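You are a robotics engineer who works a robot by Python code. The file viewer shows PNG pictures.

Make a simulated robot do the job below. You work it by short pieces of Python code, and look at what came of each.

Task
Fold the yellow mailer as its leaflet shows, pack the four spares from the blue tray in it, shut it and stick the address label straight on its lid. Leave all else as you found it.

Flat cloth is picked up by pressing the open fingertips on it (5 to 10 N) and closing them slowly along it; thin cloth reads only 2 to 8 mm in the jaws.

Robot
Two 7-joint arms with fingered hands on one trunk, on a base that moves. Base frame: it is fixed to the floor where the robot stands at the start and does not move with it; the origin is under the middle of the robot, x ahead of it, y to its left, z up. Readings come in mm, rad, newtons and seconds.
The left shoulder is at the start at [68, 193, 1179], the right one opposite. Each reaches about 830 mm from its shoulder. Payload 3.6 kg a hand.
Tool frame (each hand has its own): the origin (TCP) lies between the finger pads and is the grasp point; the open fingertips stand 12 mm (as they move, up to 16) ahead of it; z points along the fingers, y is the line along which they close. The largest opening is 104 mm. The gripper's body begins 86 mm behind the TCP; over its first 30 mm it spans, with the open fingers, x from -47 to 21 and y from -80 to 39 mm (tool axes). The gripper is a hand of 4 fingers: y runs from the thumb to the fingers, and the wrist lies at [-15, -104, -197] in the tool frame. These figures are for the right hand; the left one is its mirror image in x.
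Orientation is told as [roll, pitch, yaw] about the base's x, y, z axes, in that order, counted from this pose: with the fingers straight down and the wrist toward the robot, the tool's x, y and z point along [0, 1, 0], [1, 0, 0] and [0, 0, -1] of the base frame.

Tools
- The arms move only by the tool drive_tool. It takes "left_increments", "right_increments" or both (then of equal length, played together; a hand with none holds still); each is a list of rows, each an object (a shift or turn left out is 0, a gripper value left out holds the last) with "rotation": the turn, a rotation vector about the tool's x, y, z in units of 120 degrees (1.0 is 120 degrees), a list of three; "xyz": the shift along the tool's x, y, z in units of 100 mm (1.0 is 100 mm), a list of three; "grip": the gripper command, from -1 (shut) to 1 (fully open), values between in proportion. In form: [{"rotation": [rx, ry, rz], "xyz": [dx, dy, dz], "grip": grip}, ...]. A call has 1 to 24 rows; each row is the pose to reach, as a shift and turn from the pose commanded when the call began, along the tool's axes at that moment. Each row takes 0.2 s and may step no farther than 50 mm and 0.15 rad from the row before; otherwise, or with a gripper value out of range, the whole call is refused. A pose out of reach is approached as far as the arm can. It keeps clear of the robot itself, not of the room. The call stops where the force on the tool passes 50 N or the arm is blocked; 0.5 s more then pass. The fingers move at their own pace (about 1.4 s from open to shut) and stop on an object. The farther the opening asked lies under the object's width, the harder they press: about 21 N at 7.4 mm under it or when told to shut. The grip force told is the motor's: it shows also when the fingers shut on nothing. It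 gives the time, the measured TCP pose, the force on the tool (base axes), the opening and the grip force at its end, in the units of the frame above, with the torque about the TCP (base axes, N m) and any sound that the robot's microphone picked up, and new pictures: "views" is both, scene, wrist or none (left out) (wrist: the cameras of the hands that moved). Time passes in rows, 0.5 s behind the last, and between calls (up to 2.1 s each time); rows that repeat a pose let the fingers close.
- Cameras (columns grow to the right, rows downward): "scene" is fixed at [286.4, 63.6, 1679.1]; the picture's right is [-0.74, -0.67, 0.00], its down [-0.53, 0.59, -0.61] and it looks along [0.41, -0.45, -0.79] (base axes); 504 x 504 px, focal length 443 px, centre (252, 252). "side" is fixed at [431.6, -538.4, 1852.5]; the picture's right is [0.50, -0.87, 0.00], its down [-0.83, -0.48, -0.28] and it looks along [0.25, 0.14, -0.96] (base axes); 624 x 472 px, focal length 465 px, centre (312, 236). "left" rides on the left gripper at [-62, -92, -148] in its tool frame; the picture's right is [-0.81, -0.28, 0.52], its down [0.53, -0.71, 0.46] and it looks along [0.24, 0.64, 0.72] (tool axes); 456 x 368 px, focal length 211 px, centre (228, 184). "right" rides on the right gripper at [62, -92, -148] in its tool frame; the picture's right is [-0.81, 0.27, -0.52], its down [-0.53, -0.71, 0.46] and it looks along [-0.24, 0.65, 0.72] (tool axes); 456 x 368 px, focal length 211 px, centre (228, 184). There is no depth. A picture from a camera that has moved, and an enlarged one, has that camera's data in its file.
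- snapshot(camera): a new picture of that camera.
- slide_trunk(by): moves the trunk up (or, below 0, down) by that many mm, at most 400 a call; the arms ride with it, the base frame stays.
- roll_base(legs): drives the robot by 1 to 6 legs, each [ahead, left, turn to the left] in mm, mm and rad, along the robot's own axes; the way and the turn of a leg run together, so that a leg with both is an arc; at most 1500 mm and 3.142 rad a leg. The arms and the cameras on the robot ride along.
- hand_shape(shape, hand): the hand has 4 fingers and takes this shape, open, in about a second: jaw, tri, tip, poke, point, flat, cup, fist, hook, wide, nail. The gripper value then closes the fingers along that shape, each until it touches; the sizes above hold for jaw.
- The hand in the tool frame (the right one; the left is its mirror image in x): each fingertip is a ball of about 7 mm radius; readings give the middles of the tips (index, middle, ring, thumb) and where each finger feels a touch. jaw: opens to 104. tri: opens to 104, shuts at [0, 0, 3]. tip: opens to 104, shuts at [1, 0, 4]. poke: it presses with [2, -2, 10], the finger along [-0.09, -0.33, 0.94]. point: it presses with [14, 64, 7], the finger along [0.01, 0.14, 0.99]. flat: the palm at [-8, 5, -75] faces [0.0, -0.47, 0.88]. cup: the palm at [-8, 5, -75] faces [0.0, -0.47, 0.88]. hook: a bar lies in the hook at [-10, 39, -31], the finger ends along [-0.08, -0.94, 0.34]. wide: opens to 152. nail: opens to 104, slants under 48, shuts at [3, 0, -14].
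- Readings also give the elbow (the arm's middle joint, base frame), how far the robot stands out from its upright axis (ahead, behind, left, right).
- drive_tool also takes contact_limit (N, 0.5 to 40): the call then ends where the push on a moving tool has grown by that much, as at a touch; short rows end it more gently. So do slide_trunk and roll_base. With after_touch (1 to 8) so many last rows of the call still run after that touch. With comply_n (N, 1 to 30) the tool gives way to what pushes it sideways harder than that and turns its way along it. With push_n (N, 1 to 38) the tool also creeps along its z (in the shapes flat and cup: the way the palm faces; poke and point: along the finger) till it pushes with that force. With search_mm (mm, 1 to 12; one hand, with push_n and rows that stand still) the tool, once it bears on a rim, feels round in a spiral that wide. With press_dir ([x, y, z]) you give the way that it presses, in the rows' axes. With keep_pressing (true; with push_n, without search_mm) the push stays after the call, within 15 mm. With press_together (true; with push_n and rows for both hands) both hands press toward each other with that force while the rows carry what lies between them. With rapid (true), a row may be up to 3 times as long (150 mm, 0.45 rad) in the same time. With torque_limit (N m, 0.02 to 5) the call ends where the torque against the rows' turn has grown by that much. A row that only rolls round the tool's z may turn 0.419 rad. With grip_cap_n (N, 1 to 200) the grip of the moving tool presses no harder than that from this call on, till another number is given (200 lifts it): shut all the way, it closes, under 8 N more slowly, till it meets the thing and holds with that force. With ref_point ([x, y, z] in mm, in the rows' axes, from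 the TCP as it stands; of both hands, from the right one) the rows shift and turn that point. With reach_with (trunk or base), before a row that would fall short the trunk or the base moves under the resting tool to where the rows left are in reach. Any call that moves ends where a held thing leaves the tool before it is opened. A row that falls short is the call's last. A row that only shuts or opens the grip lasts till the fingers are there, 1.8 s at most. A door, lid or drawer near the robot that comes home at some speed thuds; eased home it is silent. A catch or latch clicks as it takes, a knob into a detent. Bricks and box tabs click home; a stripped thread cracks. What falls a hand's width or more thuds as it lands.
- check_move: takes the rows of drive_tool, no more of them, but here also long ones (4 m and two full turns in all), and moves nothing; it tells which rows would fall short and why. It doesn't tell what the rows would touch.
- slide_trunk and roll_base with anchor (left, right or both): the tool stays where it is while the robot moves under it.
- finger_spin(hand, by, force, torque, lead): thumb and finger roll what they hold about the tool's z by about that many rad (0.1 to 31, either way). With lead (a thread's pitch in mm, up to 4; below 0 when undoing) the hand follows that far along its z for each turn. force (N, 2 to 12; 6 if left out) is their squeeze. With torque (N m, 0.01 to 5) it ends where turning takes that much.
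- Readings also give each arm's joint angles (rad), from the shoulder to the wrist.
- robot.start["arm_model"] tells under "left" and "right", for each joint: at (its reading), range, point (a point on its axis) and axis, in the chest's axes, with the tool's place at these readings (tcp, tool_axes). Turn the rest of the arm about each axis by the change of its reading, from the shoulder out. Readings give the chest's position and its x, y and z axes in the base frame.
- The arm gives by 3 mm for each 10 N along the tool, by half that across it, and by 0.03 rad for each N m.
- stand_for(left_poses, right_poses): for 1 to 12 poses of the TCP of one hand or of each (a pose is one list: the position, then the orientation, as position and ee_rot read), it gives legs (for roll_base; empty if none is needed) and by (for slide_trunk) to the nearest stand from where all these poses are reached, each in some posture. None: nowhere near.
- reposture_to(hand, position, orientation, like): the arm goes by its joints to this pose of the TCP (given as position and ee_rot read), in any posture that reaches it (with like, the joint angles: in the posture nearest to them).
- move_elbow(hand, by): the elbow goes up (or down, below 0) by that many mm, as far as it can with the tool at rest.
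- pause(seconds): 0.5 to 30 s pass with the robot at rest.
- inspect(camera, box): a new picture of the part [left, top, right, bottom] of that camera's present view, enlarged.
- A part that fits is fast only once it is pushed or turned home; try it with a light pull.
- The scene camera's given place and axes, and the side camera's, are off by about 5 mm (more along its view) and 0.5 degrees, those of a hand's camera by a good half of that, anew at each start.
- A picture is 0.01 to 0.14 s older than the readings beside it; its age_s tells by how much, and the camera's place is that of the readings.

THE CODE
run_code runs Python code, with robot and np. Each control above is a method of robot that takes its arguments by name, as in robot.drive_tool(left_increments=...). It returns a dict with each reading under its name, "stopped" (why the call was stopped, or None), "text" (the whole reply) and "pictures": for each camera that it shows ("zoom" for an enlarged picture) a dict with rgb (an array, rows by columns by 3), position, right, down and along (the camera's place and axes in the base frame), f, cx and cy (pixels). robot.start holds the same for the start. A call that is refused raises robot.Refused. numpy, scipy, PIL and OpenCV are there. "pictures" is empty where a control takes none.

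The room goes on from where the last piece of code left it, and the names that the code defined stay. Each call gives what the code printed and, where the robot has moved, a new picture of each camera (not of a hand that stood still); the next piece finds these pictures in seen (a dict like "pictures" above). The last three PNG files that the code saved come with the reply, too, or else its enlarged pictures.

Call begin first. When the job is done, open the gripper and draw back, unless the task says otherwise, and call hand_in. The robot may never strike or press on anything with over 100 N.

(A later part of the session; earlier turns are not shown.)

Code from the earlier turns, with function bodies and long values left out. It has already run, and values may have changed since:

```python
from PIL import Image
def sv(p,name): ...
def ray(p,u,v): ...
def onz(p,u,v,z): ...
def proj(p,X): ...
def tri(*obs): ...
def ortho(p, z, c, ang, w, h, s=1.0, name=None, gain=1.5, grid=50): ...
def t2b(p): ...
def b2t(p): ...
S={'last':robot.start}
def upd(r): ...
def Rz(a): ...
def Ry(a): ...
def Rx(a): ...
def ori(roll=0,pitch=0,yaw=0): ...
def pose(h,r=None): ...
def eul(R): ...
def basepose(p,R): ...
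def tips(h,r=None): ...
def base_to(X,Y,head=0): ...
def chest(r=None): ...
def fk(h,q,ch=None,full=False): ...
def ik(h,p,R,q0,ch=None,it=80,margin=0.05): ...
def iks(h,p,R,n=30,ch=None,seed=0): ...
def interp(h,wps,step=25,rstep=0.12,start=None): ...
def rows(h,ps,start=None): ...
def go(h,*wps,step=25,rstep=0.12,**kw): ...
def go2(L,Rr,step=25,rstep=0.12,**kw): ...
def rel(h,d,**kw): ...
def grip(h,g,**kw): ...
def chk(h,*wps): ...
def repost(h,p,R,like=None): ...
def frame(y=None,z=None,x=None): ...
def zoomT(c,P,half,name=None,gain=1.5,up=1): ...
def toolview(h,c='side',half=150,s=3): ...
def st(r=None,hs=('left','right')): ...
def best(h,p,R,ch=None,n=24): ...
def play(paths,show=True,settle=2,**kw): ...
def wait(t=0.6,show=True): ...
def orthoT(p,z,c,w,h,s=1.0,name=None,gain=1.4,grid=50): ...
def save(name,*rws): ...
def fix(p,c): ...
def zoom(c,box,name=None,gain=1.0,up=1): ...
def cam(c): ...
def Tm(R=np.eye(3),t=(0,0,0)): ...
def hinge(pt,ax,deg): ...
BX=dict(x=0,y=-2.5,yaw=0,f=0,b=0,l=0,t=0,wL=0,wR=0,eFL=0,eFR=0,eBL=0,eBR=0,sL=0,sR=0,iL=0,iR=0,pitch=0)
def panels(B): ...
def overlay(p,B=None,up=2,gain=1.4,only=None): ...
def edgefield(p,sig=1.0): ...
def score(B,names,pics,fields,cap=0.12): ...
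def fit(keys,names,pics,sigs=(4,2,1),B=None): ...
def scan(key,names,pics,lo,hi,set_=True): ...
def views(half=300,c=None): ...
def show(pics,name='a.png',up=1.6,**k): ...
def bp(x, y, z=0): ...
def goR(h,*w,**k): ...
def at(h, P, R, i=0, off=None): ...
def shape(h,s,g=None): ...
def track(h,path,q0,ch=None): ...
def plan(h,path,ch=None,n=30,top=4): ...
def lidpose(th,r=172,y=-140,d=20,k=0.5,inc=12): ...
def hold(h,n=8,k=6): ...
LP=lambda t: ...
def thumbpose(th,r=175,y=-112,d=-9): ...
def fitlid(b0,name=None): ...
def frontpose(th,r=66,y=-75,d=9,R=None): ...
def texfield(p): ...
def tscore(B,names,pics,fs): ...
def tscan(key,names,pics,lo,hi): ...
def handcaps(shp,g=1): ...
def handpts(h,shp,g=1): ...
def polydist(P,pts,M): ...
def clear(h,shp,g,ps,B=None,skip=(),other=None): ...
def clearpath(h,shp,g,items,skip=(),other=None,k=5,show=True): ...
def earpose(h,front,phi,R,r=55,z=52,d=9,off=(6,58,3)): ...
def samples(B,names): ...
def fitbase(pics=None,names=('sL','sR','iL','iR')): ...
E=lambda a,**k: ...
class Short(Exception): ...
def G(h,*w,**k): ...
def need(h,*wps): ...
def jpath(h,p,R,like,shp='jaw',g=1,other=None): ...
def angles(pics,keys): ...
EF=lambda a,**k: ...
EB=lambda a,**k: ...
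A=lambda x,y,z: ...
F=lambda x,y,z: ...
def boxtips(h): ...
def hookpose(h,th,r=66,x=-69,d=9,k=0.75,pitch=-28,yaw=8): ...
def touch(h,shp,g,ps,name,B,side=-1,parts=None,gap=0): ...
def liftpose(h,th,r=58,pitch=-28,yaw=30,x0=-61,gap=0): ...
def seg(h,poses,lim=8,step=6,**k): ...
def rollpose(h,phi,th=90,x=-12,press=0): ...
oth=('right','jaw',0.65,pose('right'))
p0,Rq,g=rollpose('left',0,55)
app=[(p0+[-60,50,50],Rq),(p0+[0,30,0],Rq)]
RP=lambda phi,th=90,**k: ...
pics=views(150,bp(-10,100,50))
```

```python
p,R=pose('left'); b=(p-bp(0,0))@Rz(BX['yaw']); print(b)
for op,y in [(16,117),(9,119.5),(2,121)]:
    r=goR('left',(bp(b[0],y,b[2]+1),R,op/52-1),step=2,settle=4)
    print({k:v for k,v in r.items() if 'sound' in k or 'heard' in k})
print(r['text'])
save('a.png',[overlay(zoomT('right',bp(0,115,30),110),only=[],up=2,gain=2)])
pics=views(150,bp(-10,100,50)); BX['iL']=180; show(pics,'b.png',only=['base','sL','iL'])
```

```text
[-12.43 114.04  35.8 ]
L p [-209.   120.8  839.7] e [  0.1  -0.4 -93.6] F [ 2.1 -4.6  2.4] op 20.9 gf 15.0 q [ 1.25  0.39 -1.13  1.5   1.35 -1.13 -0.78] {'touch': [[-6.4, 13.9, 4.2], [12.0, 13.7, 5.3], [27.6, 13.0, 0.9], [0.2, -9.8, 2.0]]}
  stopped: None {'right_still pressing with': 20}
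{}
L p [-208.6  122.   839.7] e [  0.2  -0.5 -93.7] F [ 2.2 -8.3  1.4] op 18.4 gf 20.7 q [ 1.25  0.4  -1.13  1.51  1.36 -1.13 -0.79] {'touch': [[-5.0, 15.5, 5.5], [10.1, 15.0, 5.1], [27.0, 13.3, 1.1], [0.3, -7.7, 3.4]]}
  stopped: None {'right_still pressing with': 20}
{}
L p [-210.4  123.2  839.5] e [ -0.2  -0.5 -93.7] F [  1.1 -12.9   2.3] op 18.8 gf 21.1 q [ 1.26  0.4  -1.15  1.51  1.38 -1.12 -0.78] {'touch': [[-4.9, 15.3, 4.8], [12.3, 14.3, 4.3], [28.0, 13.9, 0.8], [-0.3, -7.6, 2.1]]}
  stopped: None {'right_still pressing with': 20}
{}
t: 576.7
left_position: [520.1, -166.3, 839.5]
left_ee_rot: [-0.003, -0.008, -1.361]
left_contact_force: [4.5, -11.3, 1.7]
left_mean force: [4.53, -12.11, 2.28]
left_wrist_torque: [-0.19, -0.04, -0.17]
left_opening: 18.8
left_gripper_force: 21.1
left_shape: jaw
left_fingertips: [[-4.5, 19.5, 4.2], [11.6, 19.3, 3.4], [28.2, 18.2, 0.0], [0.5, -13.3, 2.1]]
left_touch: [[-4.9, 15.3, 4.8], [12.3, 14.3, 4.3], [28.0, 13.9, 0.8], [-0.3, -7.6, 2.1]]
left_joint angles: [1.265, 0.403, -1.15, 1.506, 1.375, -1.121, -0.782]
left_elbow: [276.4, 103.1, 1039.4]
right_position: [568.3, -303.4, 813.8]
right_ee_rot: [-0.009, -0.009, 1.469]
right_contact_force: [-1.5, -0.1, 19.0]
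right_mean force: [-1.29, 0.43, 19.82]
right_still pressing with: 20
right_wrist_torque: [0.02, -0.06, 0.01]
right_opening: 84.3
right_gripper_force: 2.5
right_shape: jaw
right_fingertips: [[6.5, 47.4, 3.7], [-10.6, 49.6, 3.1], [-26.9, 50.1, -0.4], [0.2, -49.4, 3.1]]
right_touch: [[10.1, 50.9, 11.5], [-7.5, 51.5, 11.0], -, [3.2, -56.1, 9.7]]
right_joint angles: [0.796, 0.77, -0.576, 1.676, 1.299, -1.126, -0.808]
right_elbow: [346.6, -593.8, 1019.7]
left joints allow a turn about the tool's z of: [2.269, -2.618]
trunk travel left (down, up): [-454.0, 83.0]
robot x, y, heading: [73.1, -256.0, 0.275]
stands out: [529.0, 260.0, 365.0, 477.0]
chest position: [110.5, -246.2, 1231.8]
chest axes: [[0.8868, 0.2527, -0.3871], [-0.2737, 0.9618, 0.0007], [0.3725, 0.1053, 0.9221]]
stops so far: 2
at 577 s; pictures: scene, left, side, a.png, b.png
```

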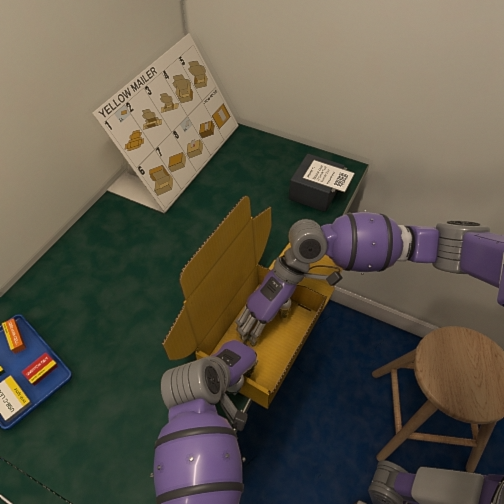

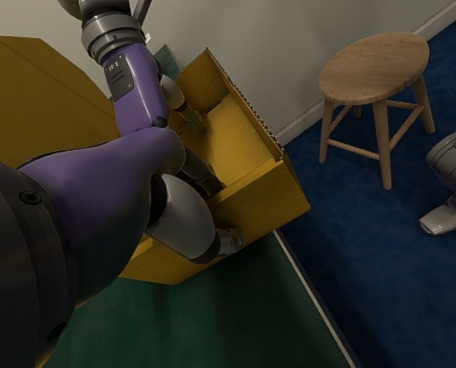

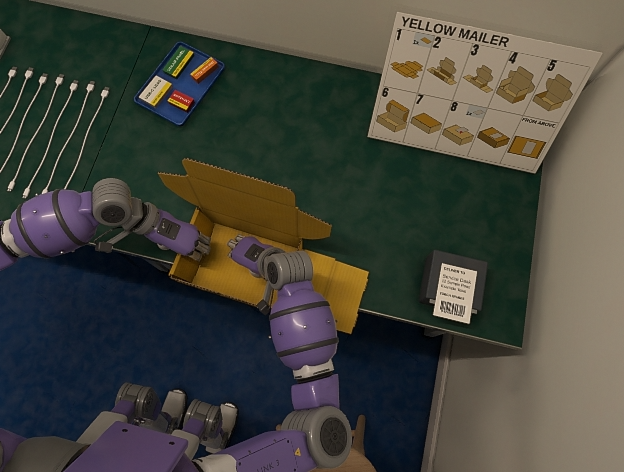

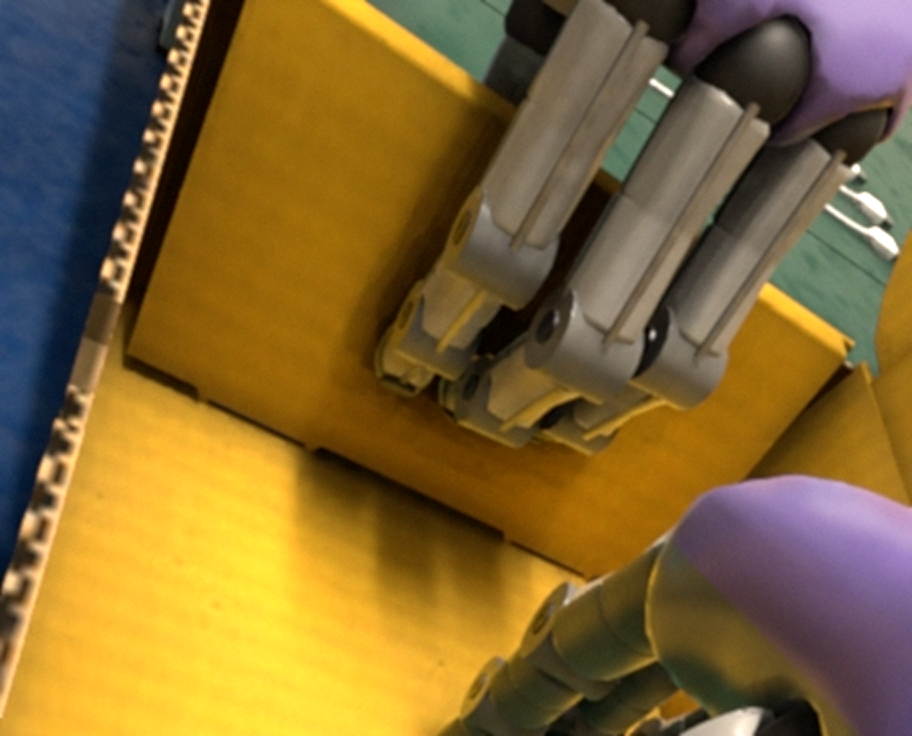

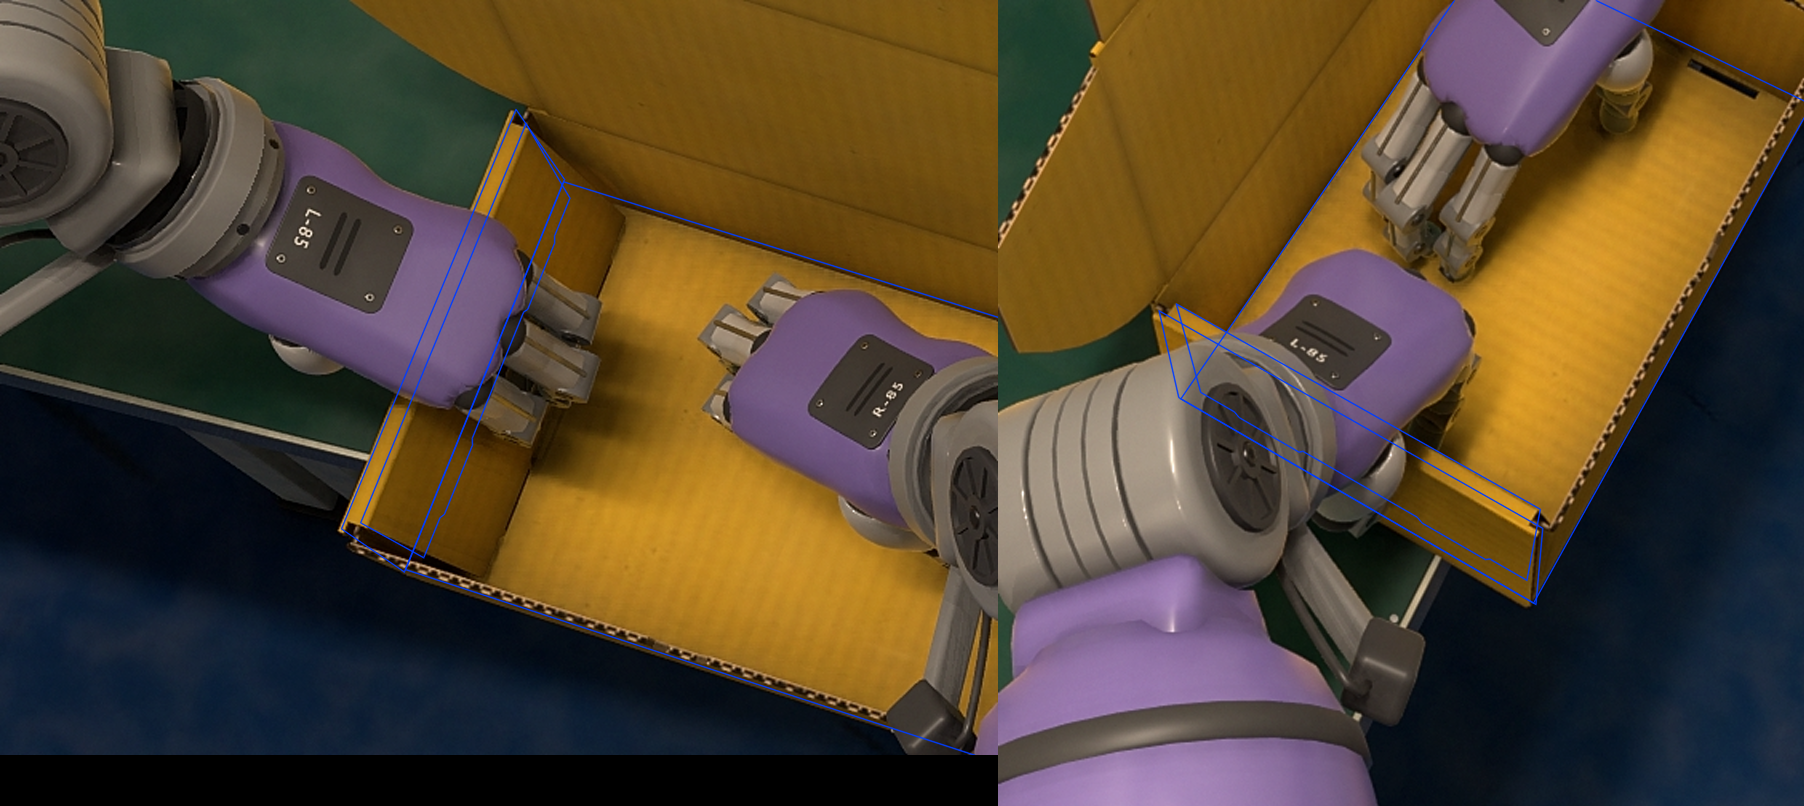

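```python
p,R=pose('left'); goR('left',(p+[0,-4,0],R),step=2,settle=4)
def zim(c,P,half,up=2,gain=2): return overlay(zoomT(c,P,half),only=[],up=up,gain=gain)
save('a.png',[zim('right',bp(-42,96,2),38),zim('right',bp(-76,118,78),30)],[zim('left',bp(-78,121,78),30),zim('right',bp(72,118,78),30)])
save('b.png',[zim('side',bp(-60,105,40),60,1.6),zim('scene',bp(-70,115,60),50,1.6)])
```

```text
L p [-209.5  121.3  838.8] e [ -0.2  -0.2 -93.5] F [ 0.5 -5.7  3.2] op 19.5 gf 21.3 q [ 1.27  0.4  -1.15  1.5   1.37 -1.12 -0.77] {'touch': [[-4.5, 13.9, 5.2], [11.8, 13.7, 4.9], [27.9, 11.7, 0.7], [0.4, -9.0, 2.2]]}
  stopped: None {'right_still pressing with': 20}
at 579 s; pictures: scene, side, a.png, b.png
```

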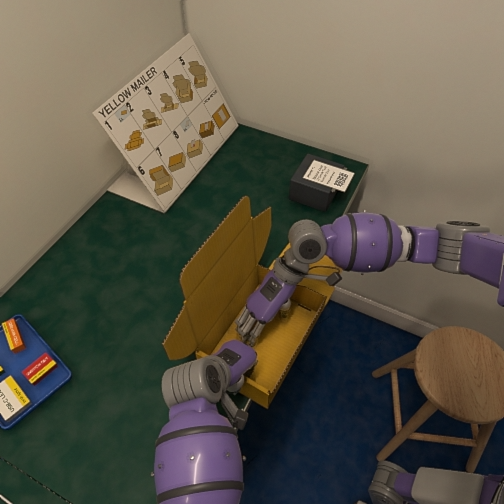

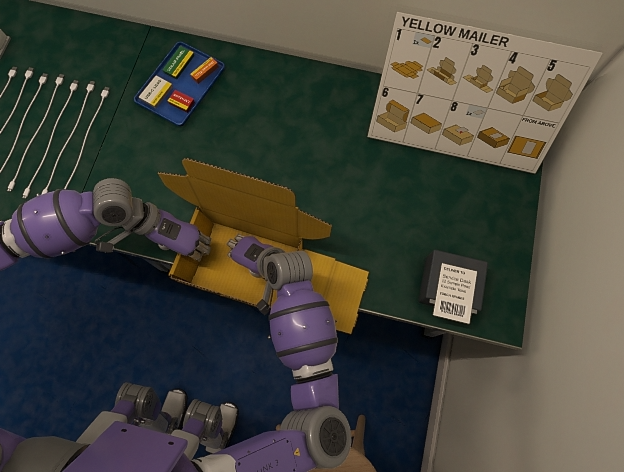

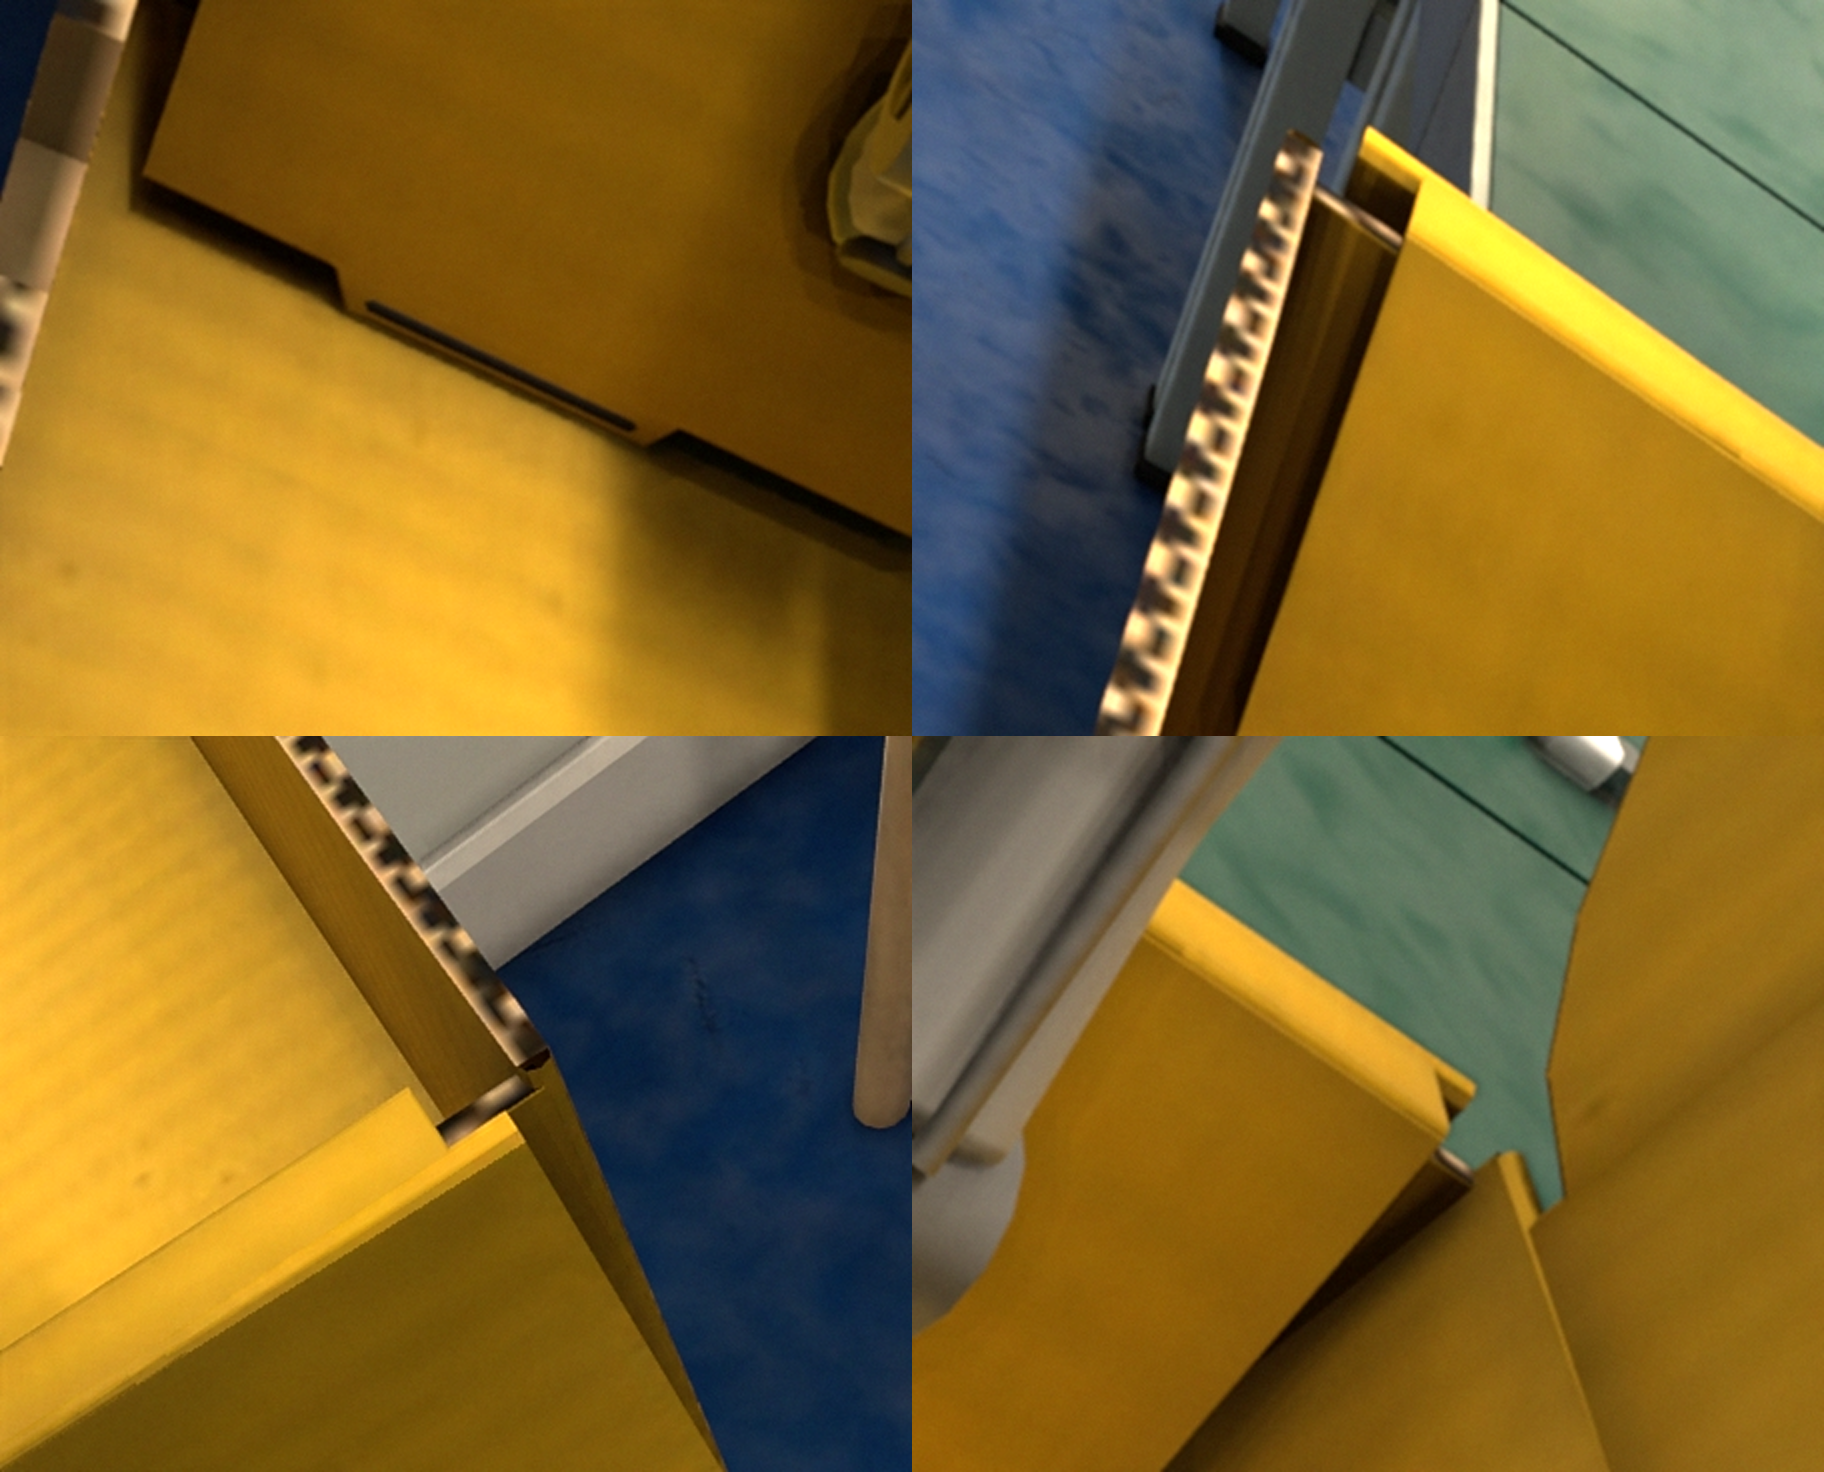

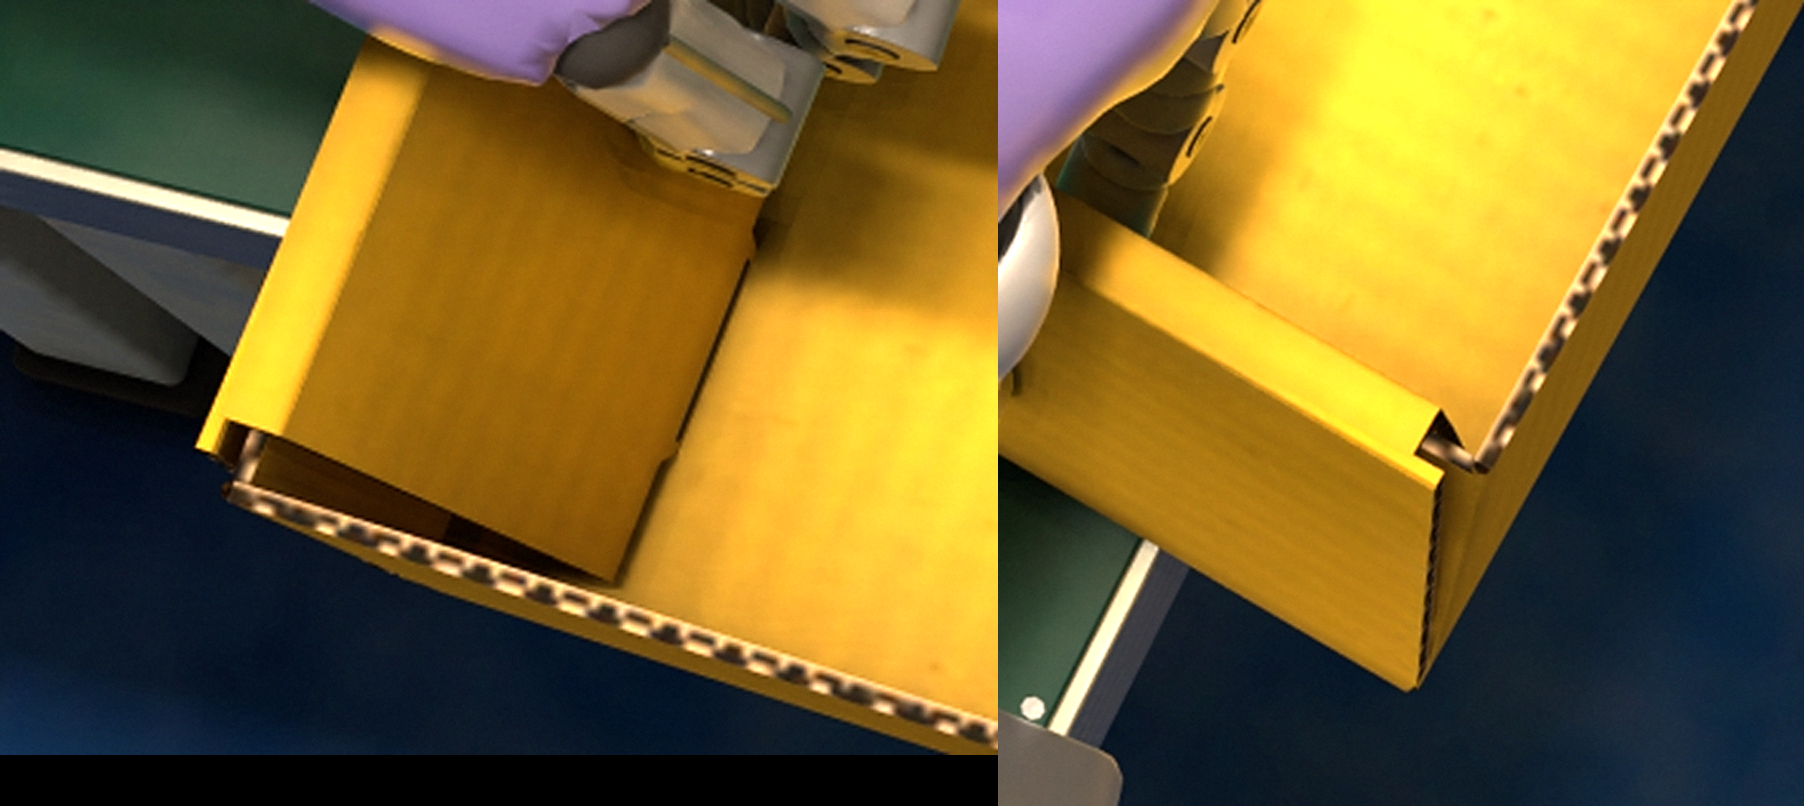

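```python
pr1=zoomT('right',bp(-76,118,78),30); pl1=zoomT('left',bp(-78,121,78),30); pd1=zoomT('side',bp(-60,105,40),60); ps1=zoomT('scene',bp(-70,115,60),50); pr0=zoomT('right',bp(-42,96,2),38)
tob=lambda X:((b2t(X)-bp(0,0))@Rz(BX['yaw'])).round(1)
def T4(*o):
    X,e=tri(*o); return tob(X),e
print('inner top',T4((pr1,493/2,232/2),(pl1,408/2,352/2),(pd1,292/1.6,427/1.6),(ps1,440/1.6,408/1.6)))
print('strip root',T4((pr1,509/2,178/2),(pl1,446/2,412/2),(pd1,226/1.6,420/1.6),(ps1,422/1.6,446/1.6)))
print('outer top',T4((pr1,455/2,128/2),(pl1,524/2,404/2),(pd1,197/1.6,446/1.6),(ps1,442/1.6,487/1.6)))
print('lower corner',T4((pr0,144/2,175/2),(pd1,612/1.6,581/1.6)))
print('tab corner',T4((pr0,345/2,310/2),(pd1,675/1.6,458/1.6)))
```

```text
inner top (array([-75.5, 117.1,  77.9]), [1.7, 0.5, 1.8, 1.7])
strip root (array([-76.1, 123.7,  79. ]), [2.2, 0.2, 2.2, 0.8])
outer top (array([-80.3, 126.2,  78.5]), [2.3, 0.1, 2.1, 1.2])
lower corner (array([-72.8,  95. ,   6.7]), [2.0, 2.0])
tab corner (array([-55.4,  94. ,   4.1]), [2.2, 2.2])
at 579 s; pictures: 545_zoom.png, 546_zoom.png, 548_zoom.png
```

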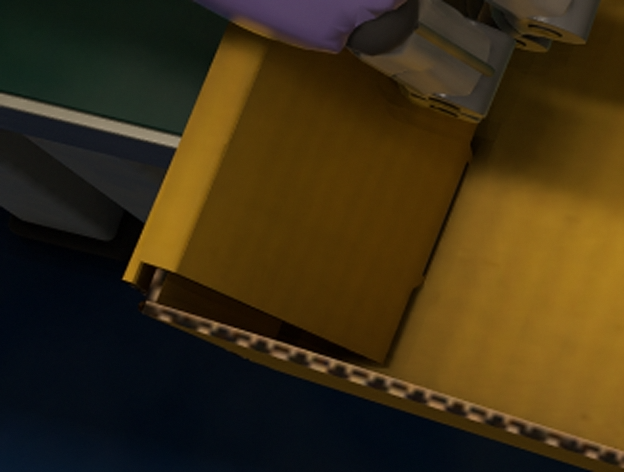

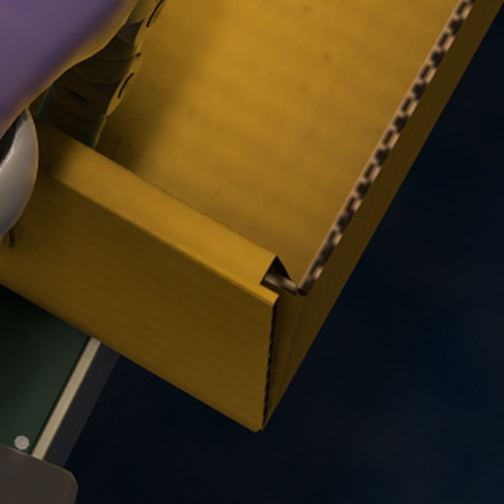

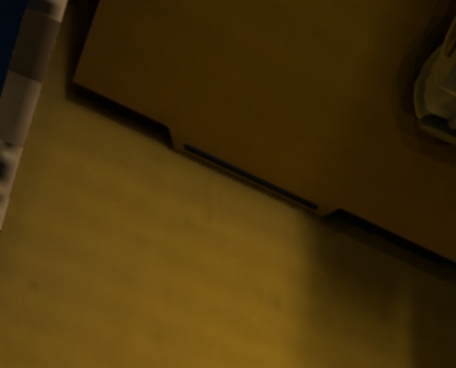

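```python
import inspect as _i
print(BX)
st()
```

```text
{'x': -203.7, 'y': 3.8, 'yaw': -3.7, 'f': 86.5, 'b': 87, 'l': -0.1, 't': 0, 'wL': 0, 'wR': 4.0, 'eFL': 90, 'eFR': 91.0, 'eBL': 90.0, 'eBR': 89.5, 'sL': 90, 'sR': 0, 'iL': 180, 'iR': 0, 'pitch': 0}
L p [-209.5  121.3  838.8] e [ -0.2  -0.2 -93.5] F [ 0.5 -5.7  3.2] op 19.5 gf 21.3 q [ 1.27  0.4  -1.15  1.5   1.37 -1.12 -0.77] {'touch': [[-4.5, 13.9, 5.2], [11.8, 13.7, 4.9], [27.9, 11.7, 0.7], [0.4, -9.0, 2.2]]}
R p [-200.6  -21.   813.7] e [-0.6 -0.5 68.4] F [-0.6  0.9 20.5] op 85.3 gf 1.5 q [ 0.8   0.77 -0.58  1.67  1.3  -1.12 -0.81] {'touch': [None, [-8.1, 50.1, 10.2], None, [3.8, -56.8, 9.9]]}
  stopped: None {'right_still pressing with': 20}
at 579 s; pictures: none, as the robot has not moved
```

```python
c=bp(0,110,30)
save('a.png',[zim('side',c,130,up=1),zim('scene',c,130,up=1)],[np.array(Image.fromarray(cam('left')['rgb']).resize((684,552))),np.array(Image.fromarray(cam('right')['rgb']).resize((684,552)))])
```

```text
at 579 s; pictures: a.png
```

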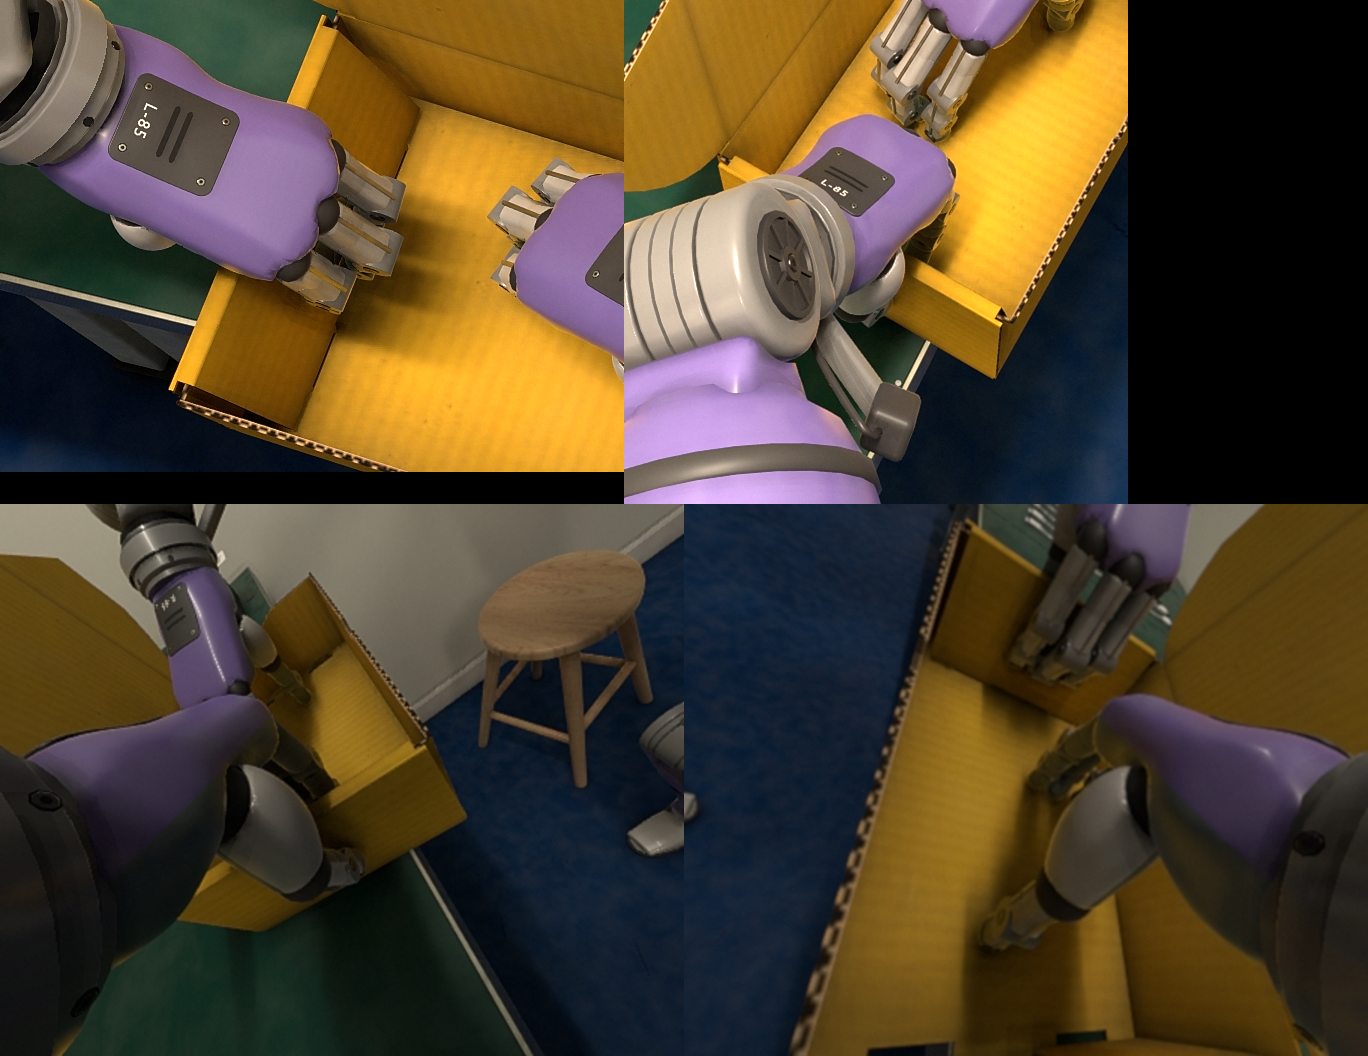

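```python
R=Rz(BX['yaw'])@ori(0,0,-90)
for z in (20,15,12):
    clearpath('left','jaw',30/52-1,[((bp(-8,111,z),R),{'iL':162})])
r=grip('left',27/52-1)
p,_=pose('left')
r=go('left',(bp(-10,114,30),R,30/52-1),(bp(-8,111.5,16),R,33/52-1),step=4,settle=2,contact_limit=12)
print(r['text'])
print(boxtips('left'))
```

```text
iL:-3(M2@0) sL:-1(T2@0) eFL:2(T2@0) base:8(M2@0) eBL:8(T2@0)
   iL:-5(M2@0) sL:-1(T2@0) eFL:2(T2@0) base:3(M2@0) table:6(M2@0)
   iL:-6(M2@0) sL:-2(T0@0) base:-0(M2@0) eFL:2(T2@0) table:3(M2@0)
L p [-209.3  122.   839.1] e [ -0.1  -0.2 -93.5] F [-0.  -1.5  0.7] op 25.9 gf 0.0 q [ 1.26  0.4  -1.15  1.5   1.36 -1.12 -0.77] 
  stopped: None {'right_still pressing with': 20}
L p [-203.5  119.2  817.2] e [  0.2   0.3 -93. ] F [ 0.2 -0.7  0.7] op 34.0 gf 0.0 q [ 1.25  0.36 -1.16  1.43  1.34 -1.09 -0.81] {'touch': [[-5.7, 17.9, 5.3], [10.8, 18.2, 6.1], None, None]}
  stopped: None {'right_still pressing with': 20}
t: 582.5
left_position: [527.8, -168.3, 817.2]
left_ee_rot: [0.003, 0.005, -1.35]
left_contact_force: [0.1, -0.5, 0.3]
left_mean force: [0.41, -0.61, 0.7]
left_wrist_torque: [-0.03, -0.01, 0.03]
left_opening: 34.0
left_gripper_force: 0.0
left_shape: jaw
left_fingertips: [[-5.9, 23.7, 3.6], [11.3, 24.4, 3.5], [28.2, 23.4, 0.9], [-0.1, -23.1, 2.1]]
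left_touch: [[-5.7, 17.9, 5.3], [10.8, 18.2, 6.1], -, -]
left_joint angles: [1.248, 0.363, -1.162, 1.433, 1.344, -1.093, -0.81]
left_elbow: [280.2, 91.7, 1032.6]
right_position: [568.4, -302.9, 813.3]
right_ee_rot: [-0.01, -0.01, 1.468]
right_contact_force: [-0.8, 0.3, 19.9]
right_mean force: [-0.94, 0.32, 20.45]
right_still pressing with: 20
right_wrist_torque: [0.07, -0.07, 0.0]
right_opening: 84.4
right_gripper_force: 0.1
right_shape: jaw
right_fingertips: [[5.8, 49.1, 3.5], [-11.4, 49.3, 3.3], [-26.9, 50.1, -0.4], [-0.3, -50.6, 3.4]]
right_touch: [-, [-8.5, 49.5, 10.5], -, [4.2, -57.0, 9.1]]
right_joint angles: [0.794, 0.768, -0.576, 1.674, 1.297, -1.122, -0.81]
right_elbow: [348.7, -591.1, 1015.4]
left joints allow a turn about the tool's z of: [1.396, -2.793]
trunk travel left (down, up): [-453.0, 83.0]
robot x, y, heading: [73.1, -256.0, 0.275]
stands out: [532.0, 260.0, 354.0, 476.0]
chest position: [109.2, -245.3, 1231.9]
chest axes: [[0.8869, 0.2523, -0.387], [-0.2738, 0.9618, -0.0004], [0.3721, 0.1063, 0.9221]]
stops so far: 2
[[-12.9  91.4  11. ]
 [  4.3  90.9  11.1]
 [ 21.2  92.1  13.8]
 [ -7.6 138.3  12.7]]
at 583 s; pictures: scene, left, side
```

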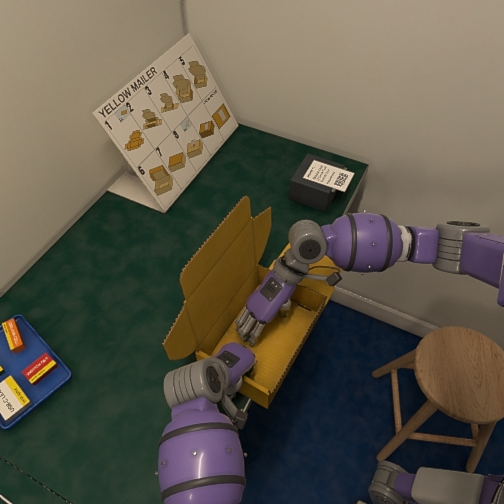

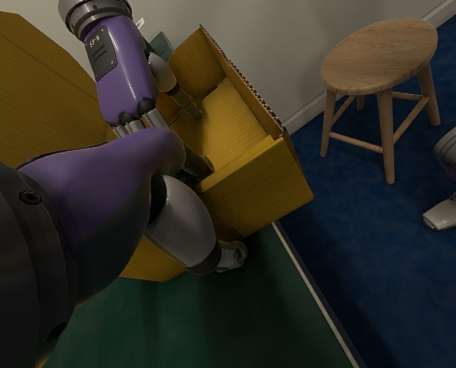

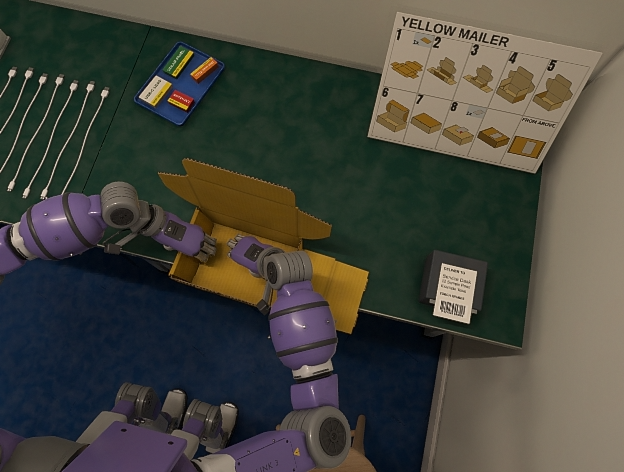

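```python
r=grip('left',-1)
print({k:v for k,v in r.items() if 'sound' in k or 'heard' in k}); print(boxtips('left'))
r=wait(0.6)
print(boxtips('left'))
```

```text
L p [-202.8  120.7  815.5] e [  0.2   0.4 -93. ] F [-0.1 -0.1  0.2] op 23.5 gf 20.7 q [ 1.25  0.37 -1.16  1.43  1.34 -1.09 -0.81] {'touch': [[-6.2, 13.9, 3.9], [11.3, 14.5, 4.6], [28.3, 12.9, 0.8], [-0.2, -7.7, 2.3]]}
  stopped: None {'right_still pressing with': 20}
{}
[[-12.9  99.8   9.9]
 [  5.8  98.2  11.1]
 [ 21.5  99.8  13.7]
 [ -7.1 129.8  10.6]]
L p [-202.5  120.9  815.4] e [  0.1   0.6 -93. ] F [ 0.8  4.3 -0.4] op 22.3 gf 21.5 q [ 1.25  0.37 -1.16  1.43  1.34 -1.09 -0.81] {'touch': [[-7.0, 13.3, 3.3], [11.1, 13.3, 4.0], [27.6, 11.6, 1.0], [0.1, -8.1, 2.6]]}
R p [-200.8  -21.1  813.3] e [-0.6 -0.6 68.4] F [-1.5  0.3 20.1] op 84.4 gf 0.8 q [ 0.79  0.77 -0.58  1.67  1.3  -1.12 -0.81] {'touch': [None, [-7.8, 50.6, 10.8], None, [3.6, -56.7, 9.6]]}
  stopped: None {'right_still pressing with': 20}
[[-13.3 101.   10. ]
 [  4.9  98.7   9.4]
 [ 20.4  99.9  13. ]
 [ -6.9 130.1  10.5]]
at 585 s; pictures: scene, left, side
```

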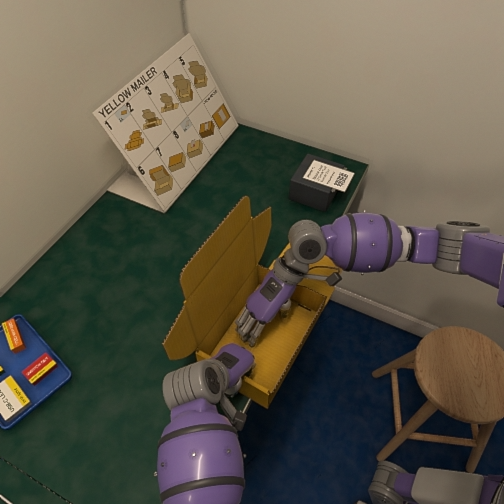

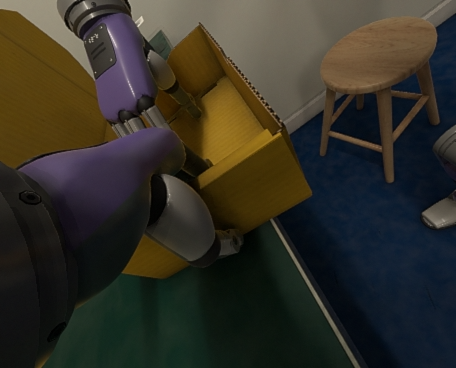

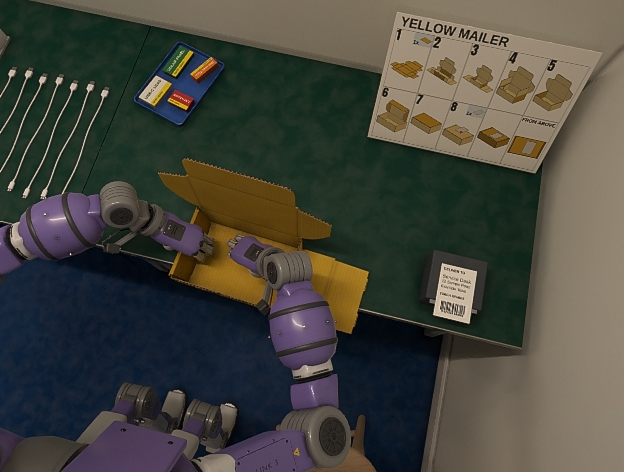

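```python
def snd(r): return {k:v for k,v in r.items() if k not in robot.start and 'touch' not in k and 'mean force' not in k and 'stops so' not in k and 'allow a turn' not in k}
r=hold('right',32,6)
def nudge(h,d=(0,0,0),rot=None,n=3,settle=2,**kw):
    # shift d (box axes, mm) and turn (box axes, deg) from the commanded pose
    p,R=pose(h); W=Rz(BX['yaw'])
    dx=R.T@(W@np.array(d,float))/100; rv=np.zeros(3) if rot is None else R.T@(W@np.array(rot,float))/120
    rows=[{'xyz':[float(a) for a in dx*min(1,(i+1)/n)],'rotation':[float(a) for a in rv*min(1,(i+1)/n)]} for i in range(n+settle)]
    r=upd(robot.drive_tool(**{h+'_increments':rows},**kw)); st(r,[h]); return r
for i in range(2):
    r=nudge('left',(0,2.5,0.5),(-4,0,0)); print(boxtips('left')[[1,3]].ravel())
```

```text
R p [-198.8  -20.2  813.5] e [-0.7 -0.6 68.5] F [-1.9  0.7 30.2] op 84.1 gf 0.5 q [ 0.79  0.77 -0.58  1.67  1.3  -1.12 -0.81] {'touch': [[9.8, 52.8, 10.6], [-8.1, 48.6, 11.6], None, [4.1, -58.6, 10.3]]}
  stopped: None {'right_still pressing with': 32}
L p [-203.   125.4  815.9] e [  0.1  -3.1 -93. ] F [ 1.3  4.7 -1.2] op 16.5 gf 21.0 q [ 1.22  0.39 -1.13  1.43  1.4  -1.07 -0.88] {'touch': [[-6.1, 9.4, 3.0], [11.3, 8.9, 3.0], [28.2, 9.4, -0.4], [-0.2, -4.1, 1.8]]}
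  stopped: None {'right_still pressing with': 32}
[  3.8 107.3  11.6  -7.4 130.2  11.6]
L p [-201.6  126.7  815.9] e [ -0.2  -7.  -93.3] F [0.7 5.7 0.1] op 12.2 gf 21.1 q [ 1.18  0.41 -1.09  1.42  1.47 -1.05 -0.97] {'touch': [[-6.0, 6.2, 1.5], [10.3, 6.8, 1.8], [27.7, 6.9, -1.4], [-0.1, -1.9, 1.8]]}
  stopped: None {'right_still pressing with': 32}
[  5.4 109.8  13.1  -6.1 129.8  11.4]
at 589 s; pictures: scene, left, side
```

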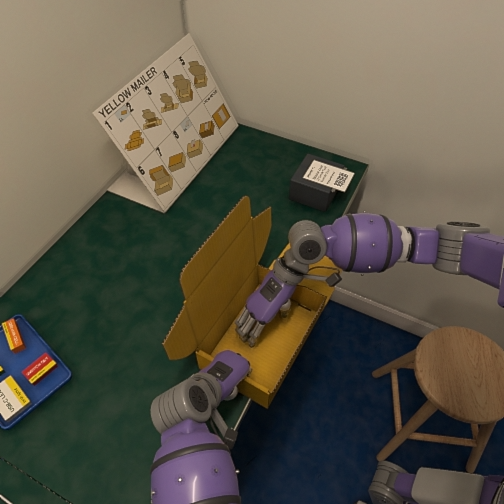

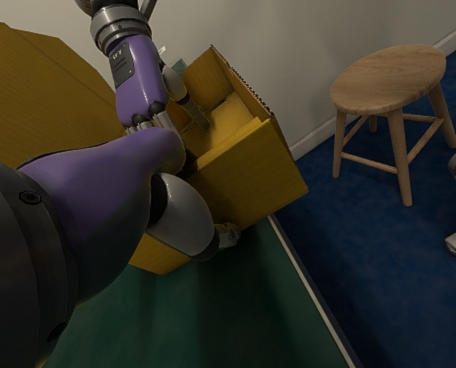

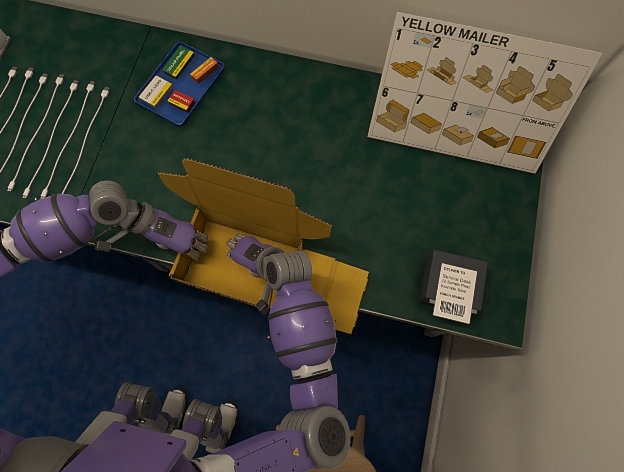

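```python
print(r['text']); print(list(robot.start.keys()))
c=bp(0,110,30)
save('a.png',[zim('side',c,110,up=1),zim('scene',c,110,up=1)],[overlay(zoom('right',[140,0,340,160]),only=[],up=2,gain=2.5)])
```

```text
t: 588.6
left_position: [527.6, -160.6, 815.9]
left_ee_rot: [-0.003, -0.122, -1.354]
left_contact_force: [-0.5, 5.4, 0.6]
left_mean force: [-0.87, 5.68, 0.06]
left_wrist_torque: [0.04, 0.03, -0.09]
left_opening: 12.2
left_gripper_force: 21.1
left_shape: jaw
left_fingertips: [[-6.1, 11.9, 3.5], [11.2, 12.9, 1.9], [28.5, 12.9, 0.2], [-0.2, -7.2, 1.1]]
left_touch: [[-6.0, 6.2, 1.5], [10.3, 6.8, 1.8], [27.7, 6.9, -1.4], [-0.1, -1.9, 1.8]]
left_joint angles: [1.183, 0.407, -1.089, 1.415, 1.47, -1.049, -0.967]
left_elbow: [261.5, 100.7, 1024.6]
right_position: [570.1, -301.2, 813.5]
right_ee_rot: [-0.013, -0.011, 1.47]
right_contact_force: [-1.0, -0.1, 32.4]
right_mean force: [-1.81, 0.05, 32.5]
right_still pressing with: 32
right_wrist_torque: [-0.06, 0.03, 0.02]
right_opening: 84.1
right_gripper_force: 0.6
right_shape: jaw
right_fingertips: [[5.8, 49.1, 3.5], [-10.3, 48.1, 3.0], [-26.9, 50.1, -0.4], [-0.1, -51.6, 4.2]]
right_touch: [[10.1, 53.1, 10.6], [-6.2, 49.0, 11.3], -, [4.3, -58.8, 9.9]]
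right_joint angles: [0.794, 0.766, -0.576, 1.67, 1.297, -1.119, -0.812]
right_elbow: [348.7, -591.1, 1015.4]
left joints allow a turn about the tool's z of: [2.094, -2.793]
trunk travel left (down, up): [-453.0, 83.0]
robot x, y, heading: [73.1, -256.0, 0.275]
stands out: [536.0, 260.0, 371.0, 475.0]
chest position: [108.8, -245.6, 1231.2]
chest axes: [[0.8872, 0.2521, -0.3865], [-0.2738, 0.9618, -0.0012], [0.3714, 0.1069, 0.9223]]
stops so far: 2
['stopped', 'text', 't', 'left_position', 'left_ee_rot', 'left_contact_force', 'left_wrist_torque', 'left_opening', 'left_gripper_force', 'left_shape', 'left_fingertips', 'left_joint angles', 'left_elbow', 'right_position', 'right_ee_rot', 'right_contact_force', 'right_wrist_torque', 'right_opening', 'right_gripper_force', 'right_shape', 'right_fingertips', 'right_joint angles', 'right_elbow', 'trunk travel left (down, up)', 'robot x, y, heading', 'stands out', 'chest position', 'chest axes', 'pictures', 'arm_model']
at 589 s; pictures: a.png
```

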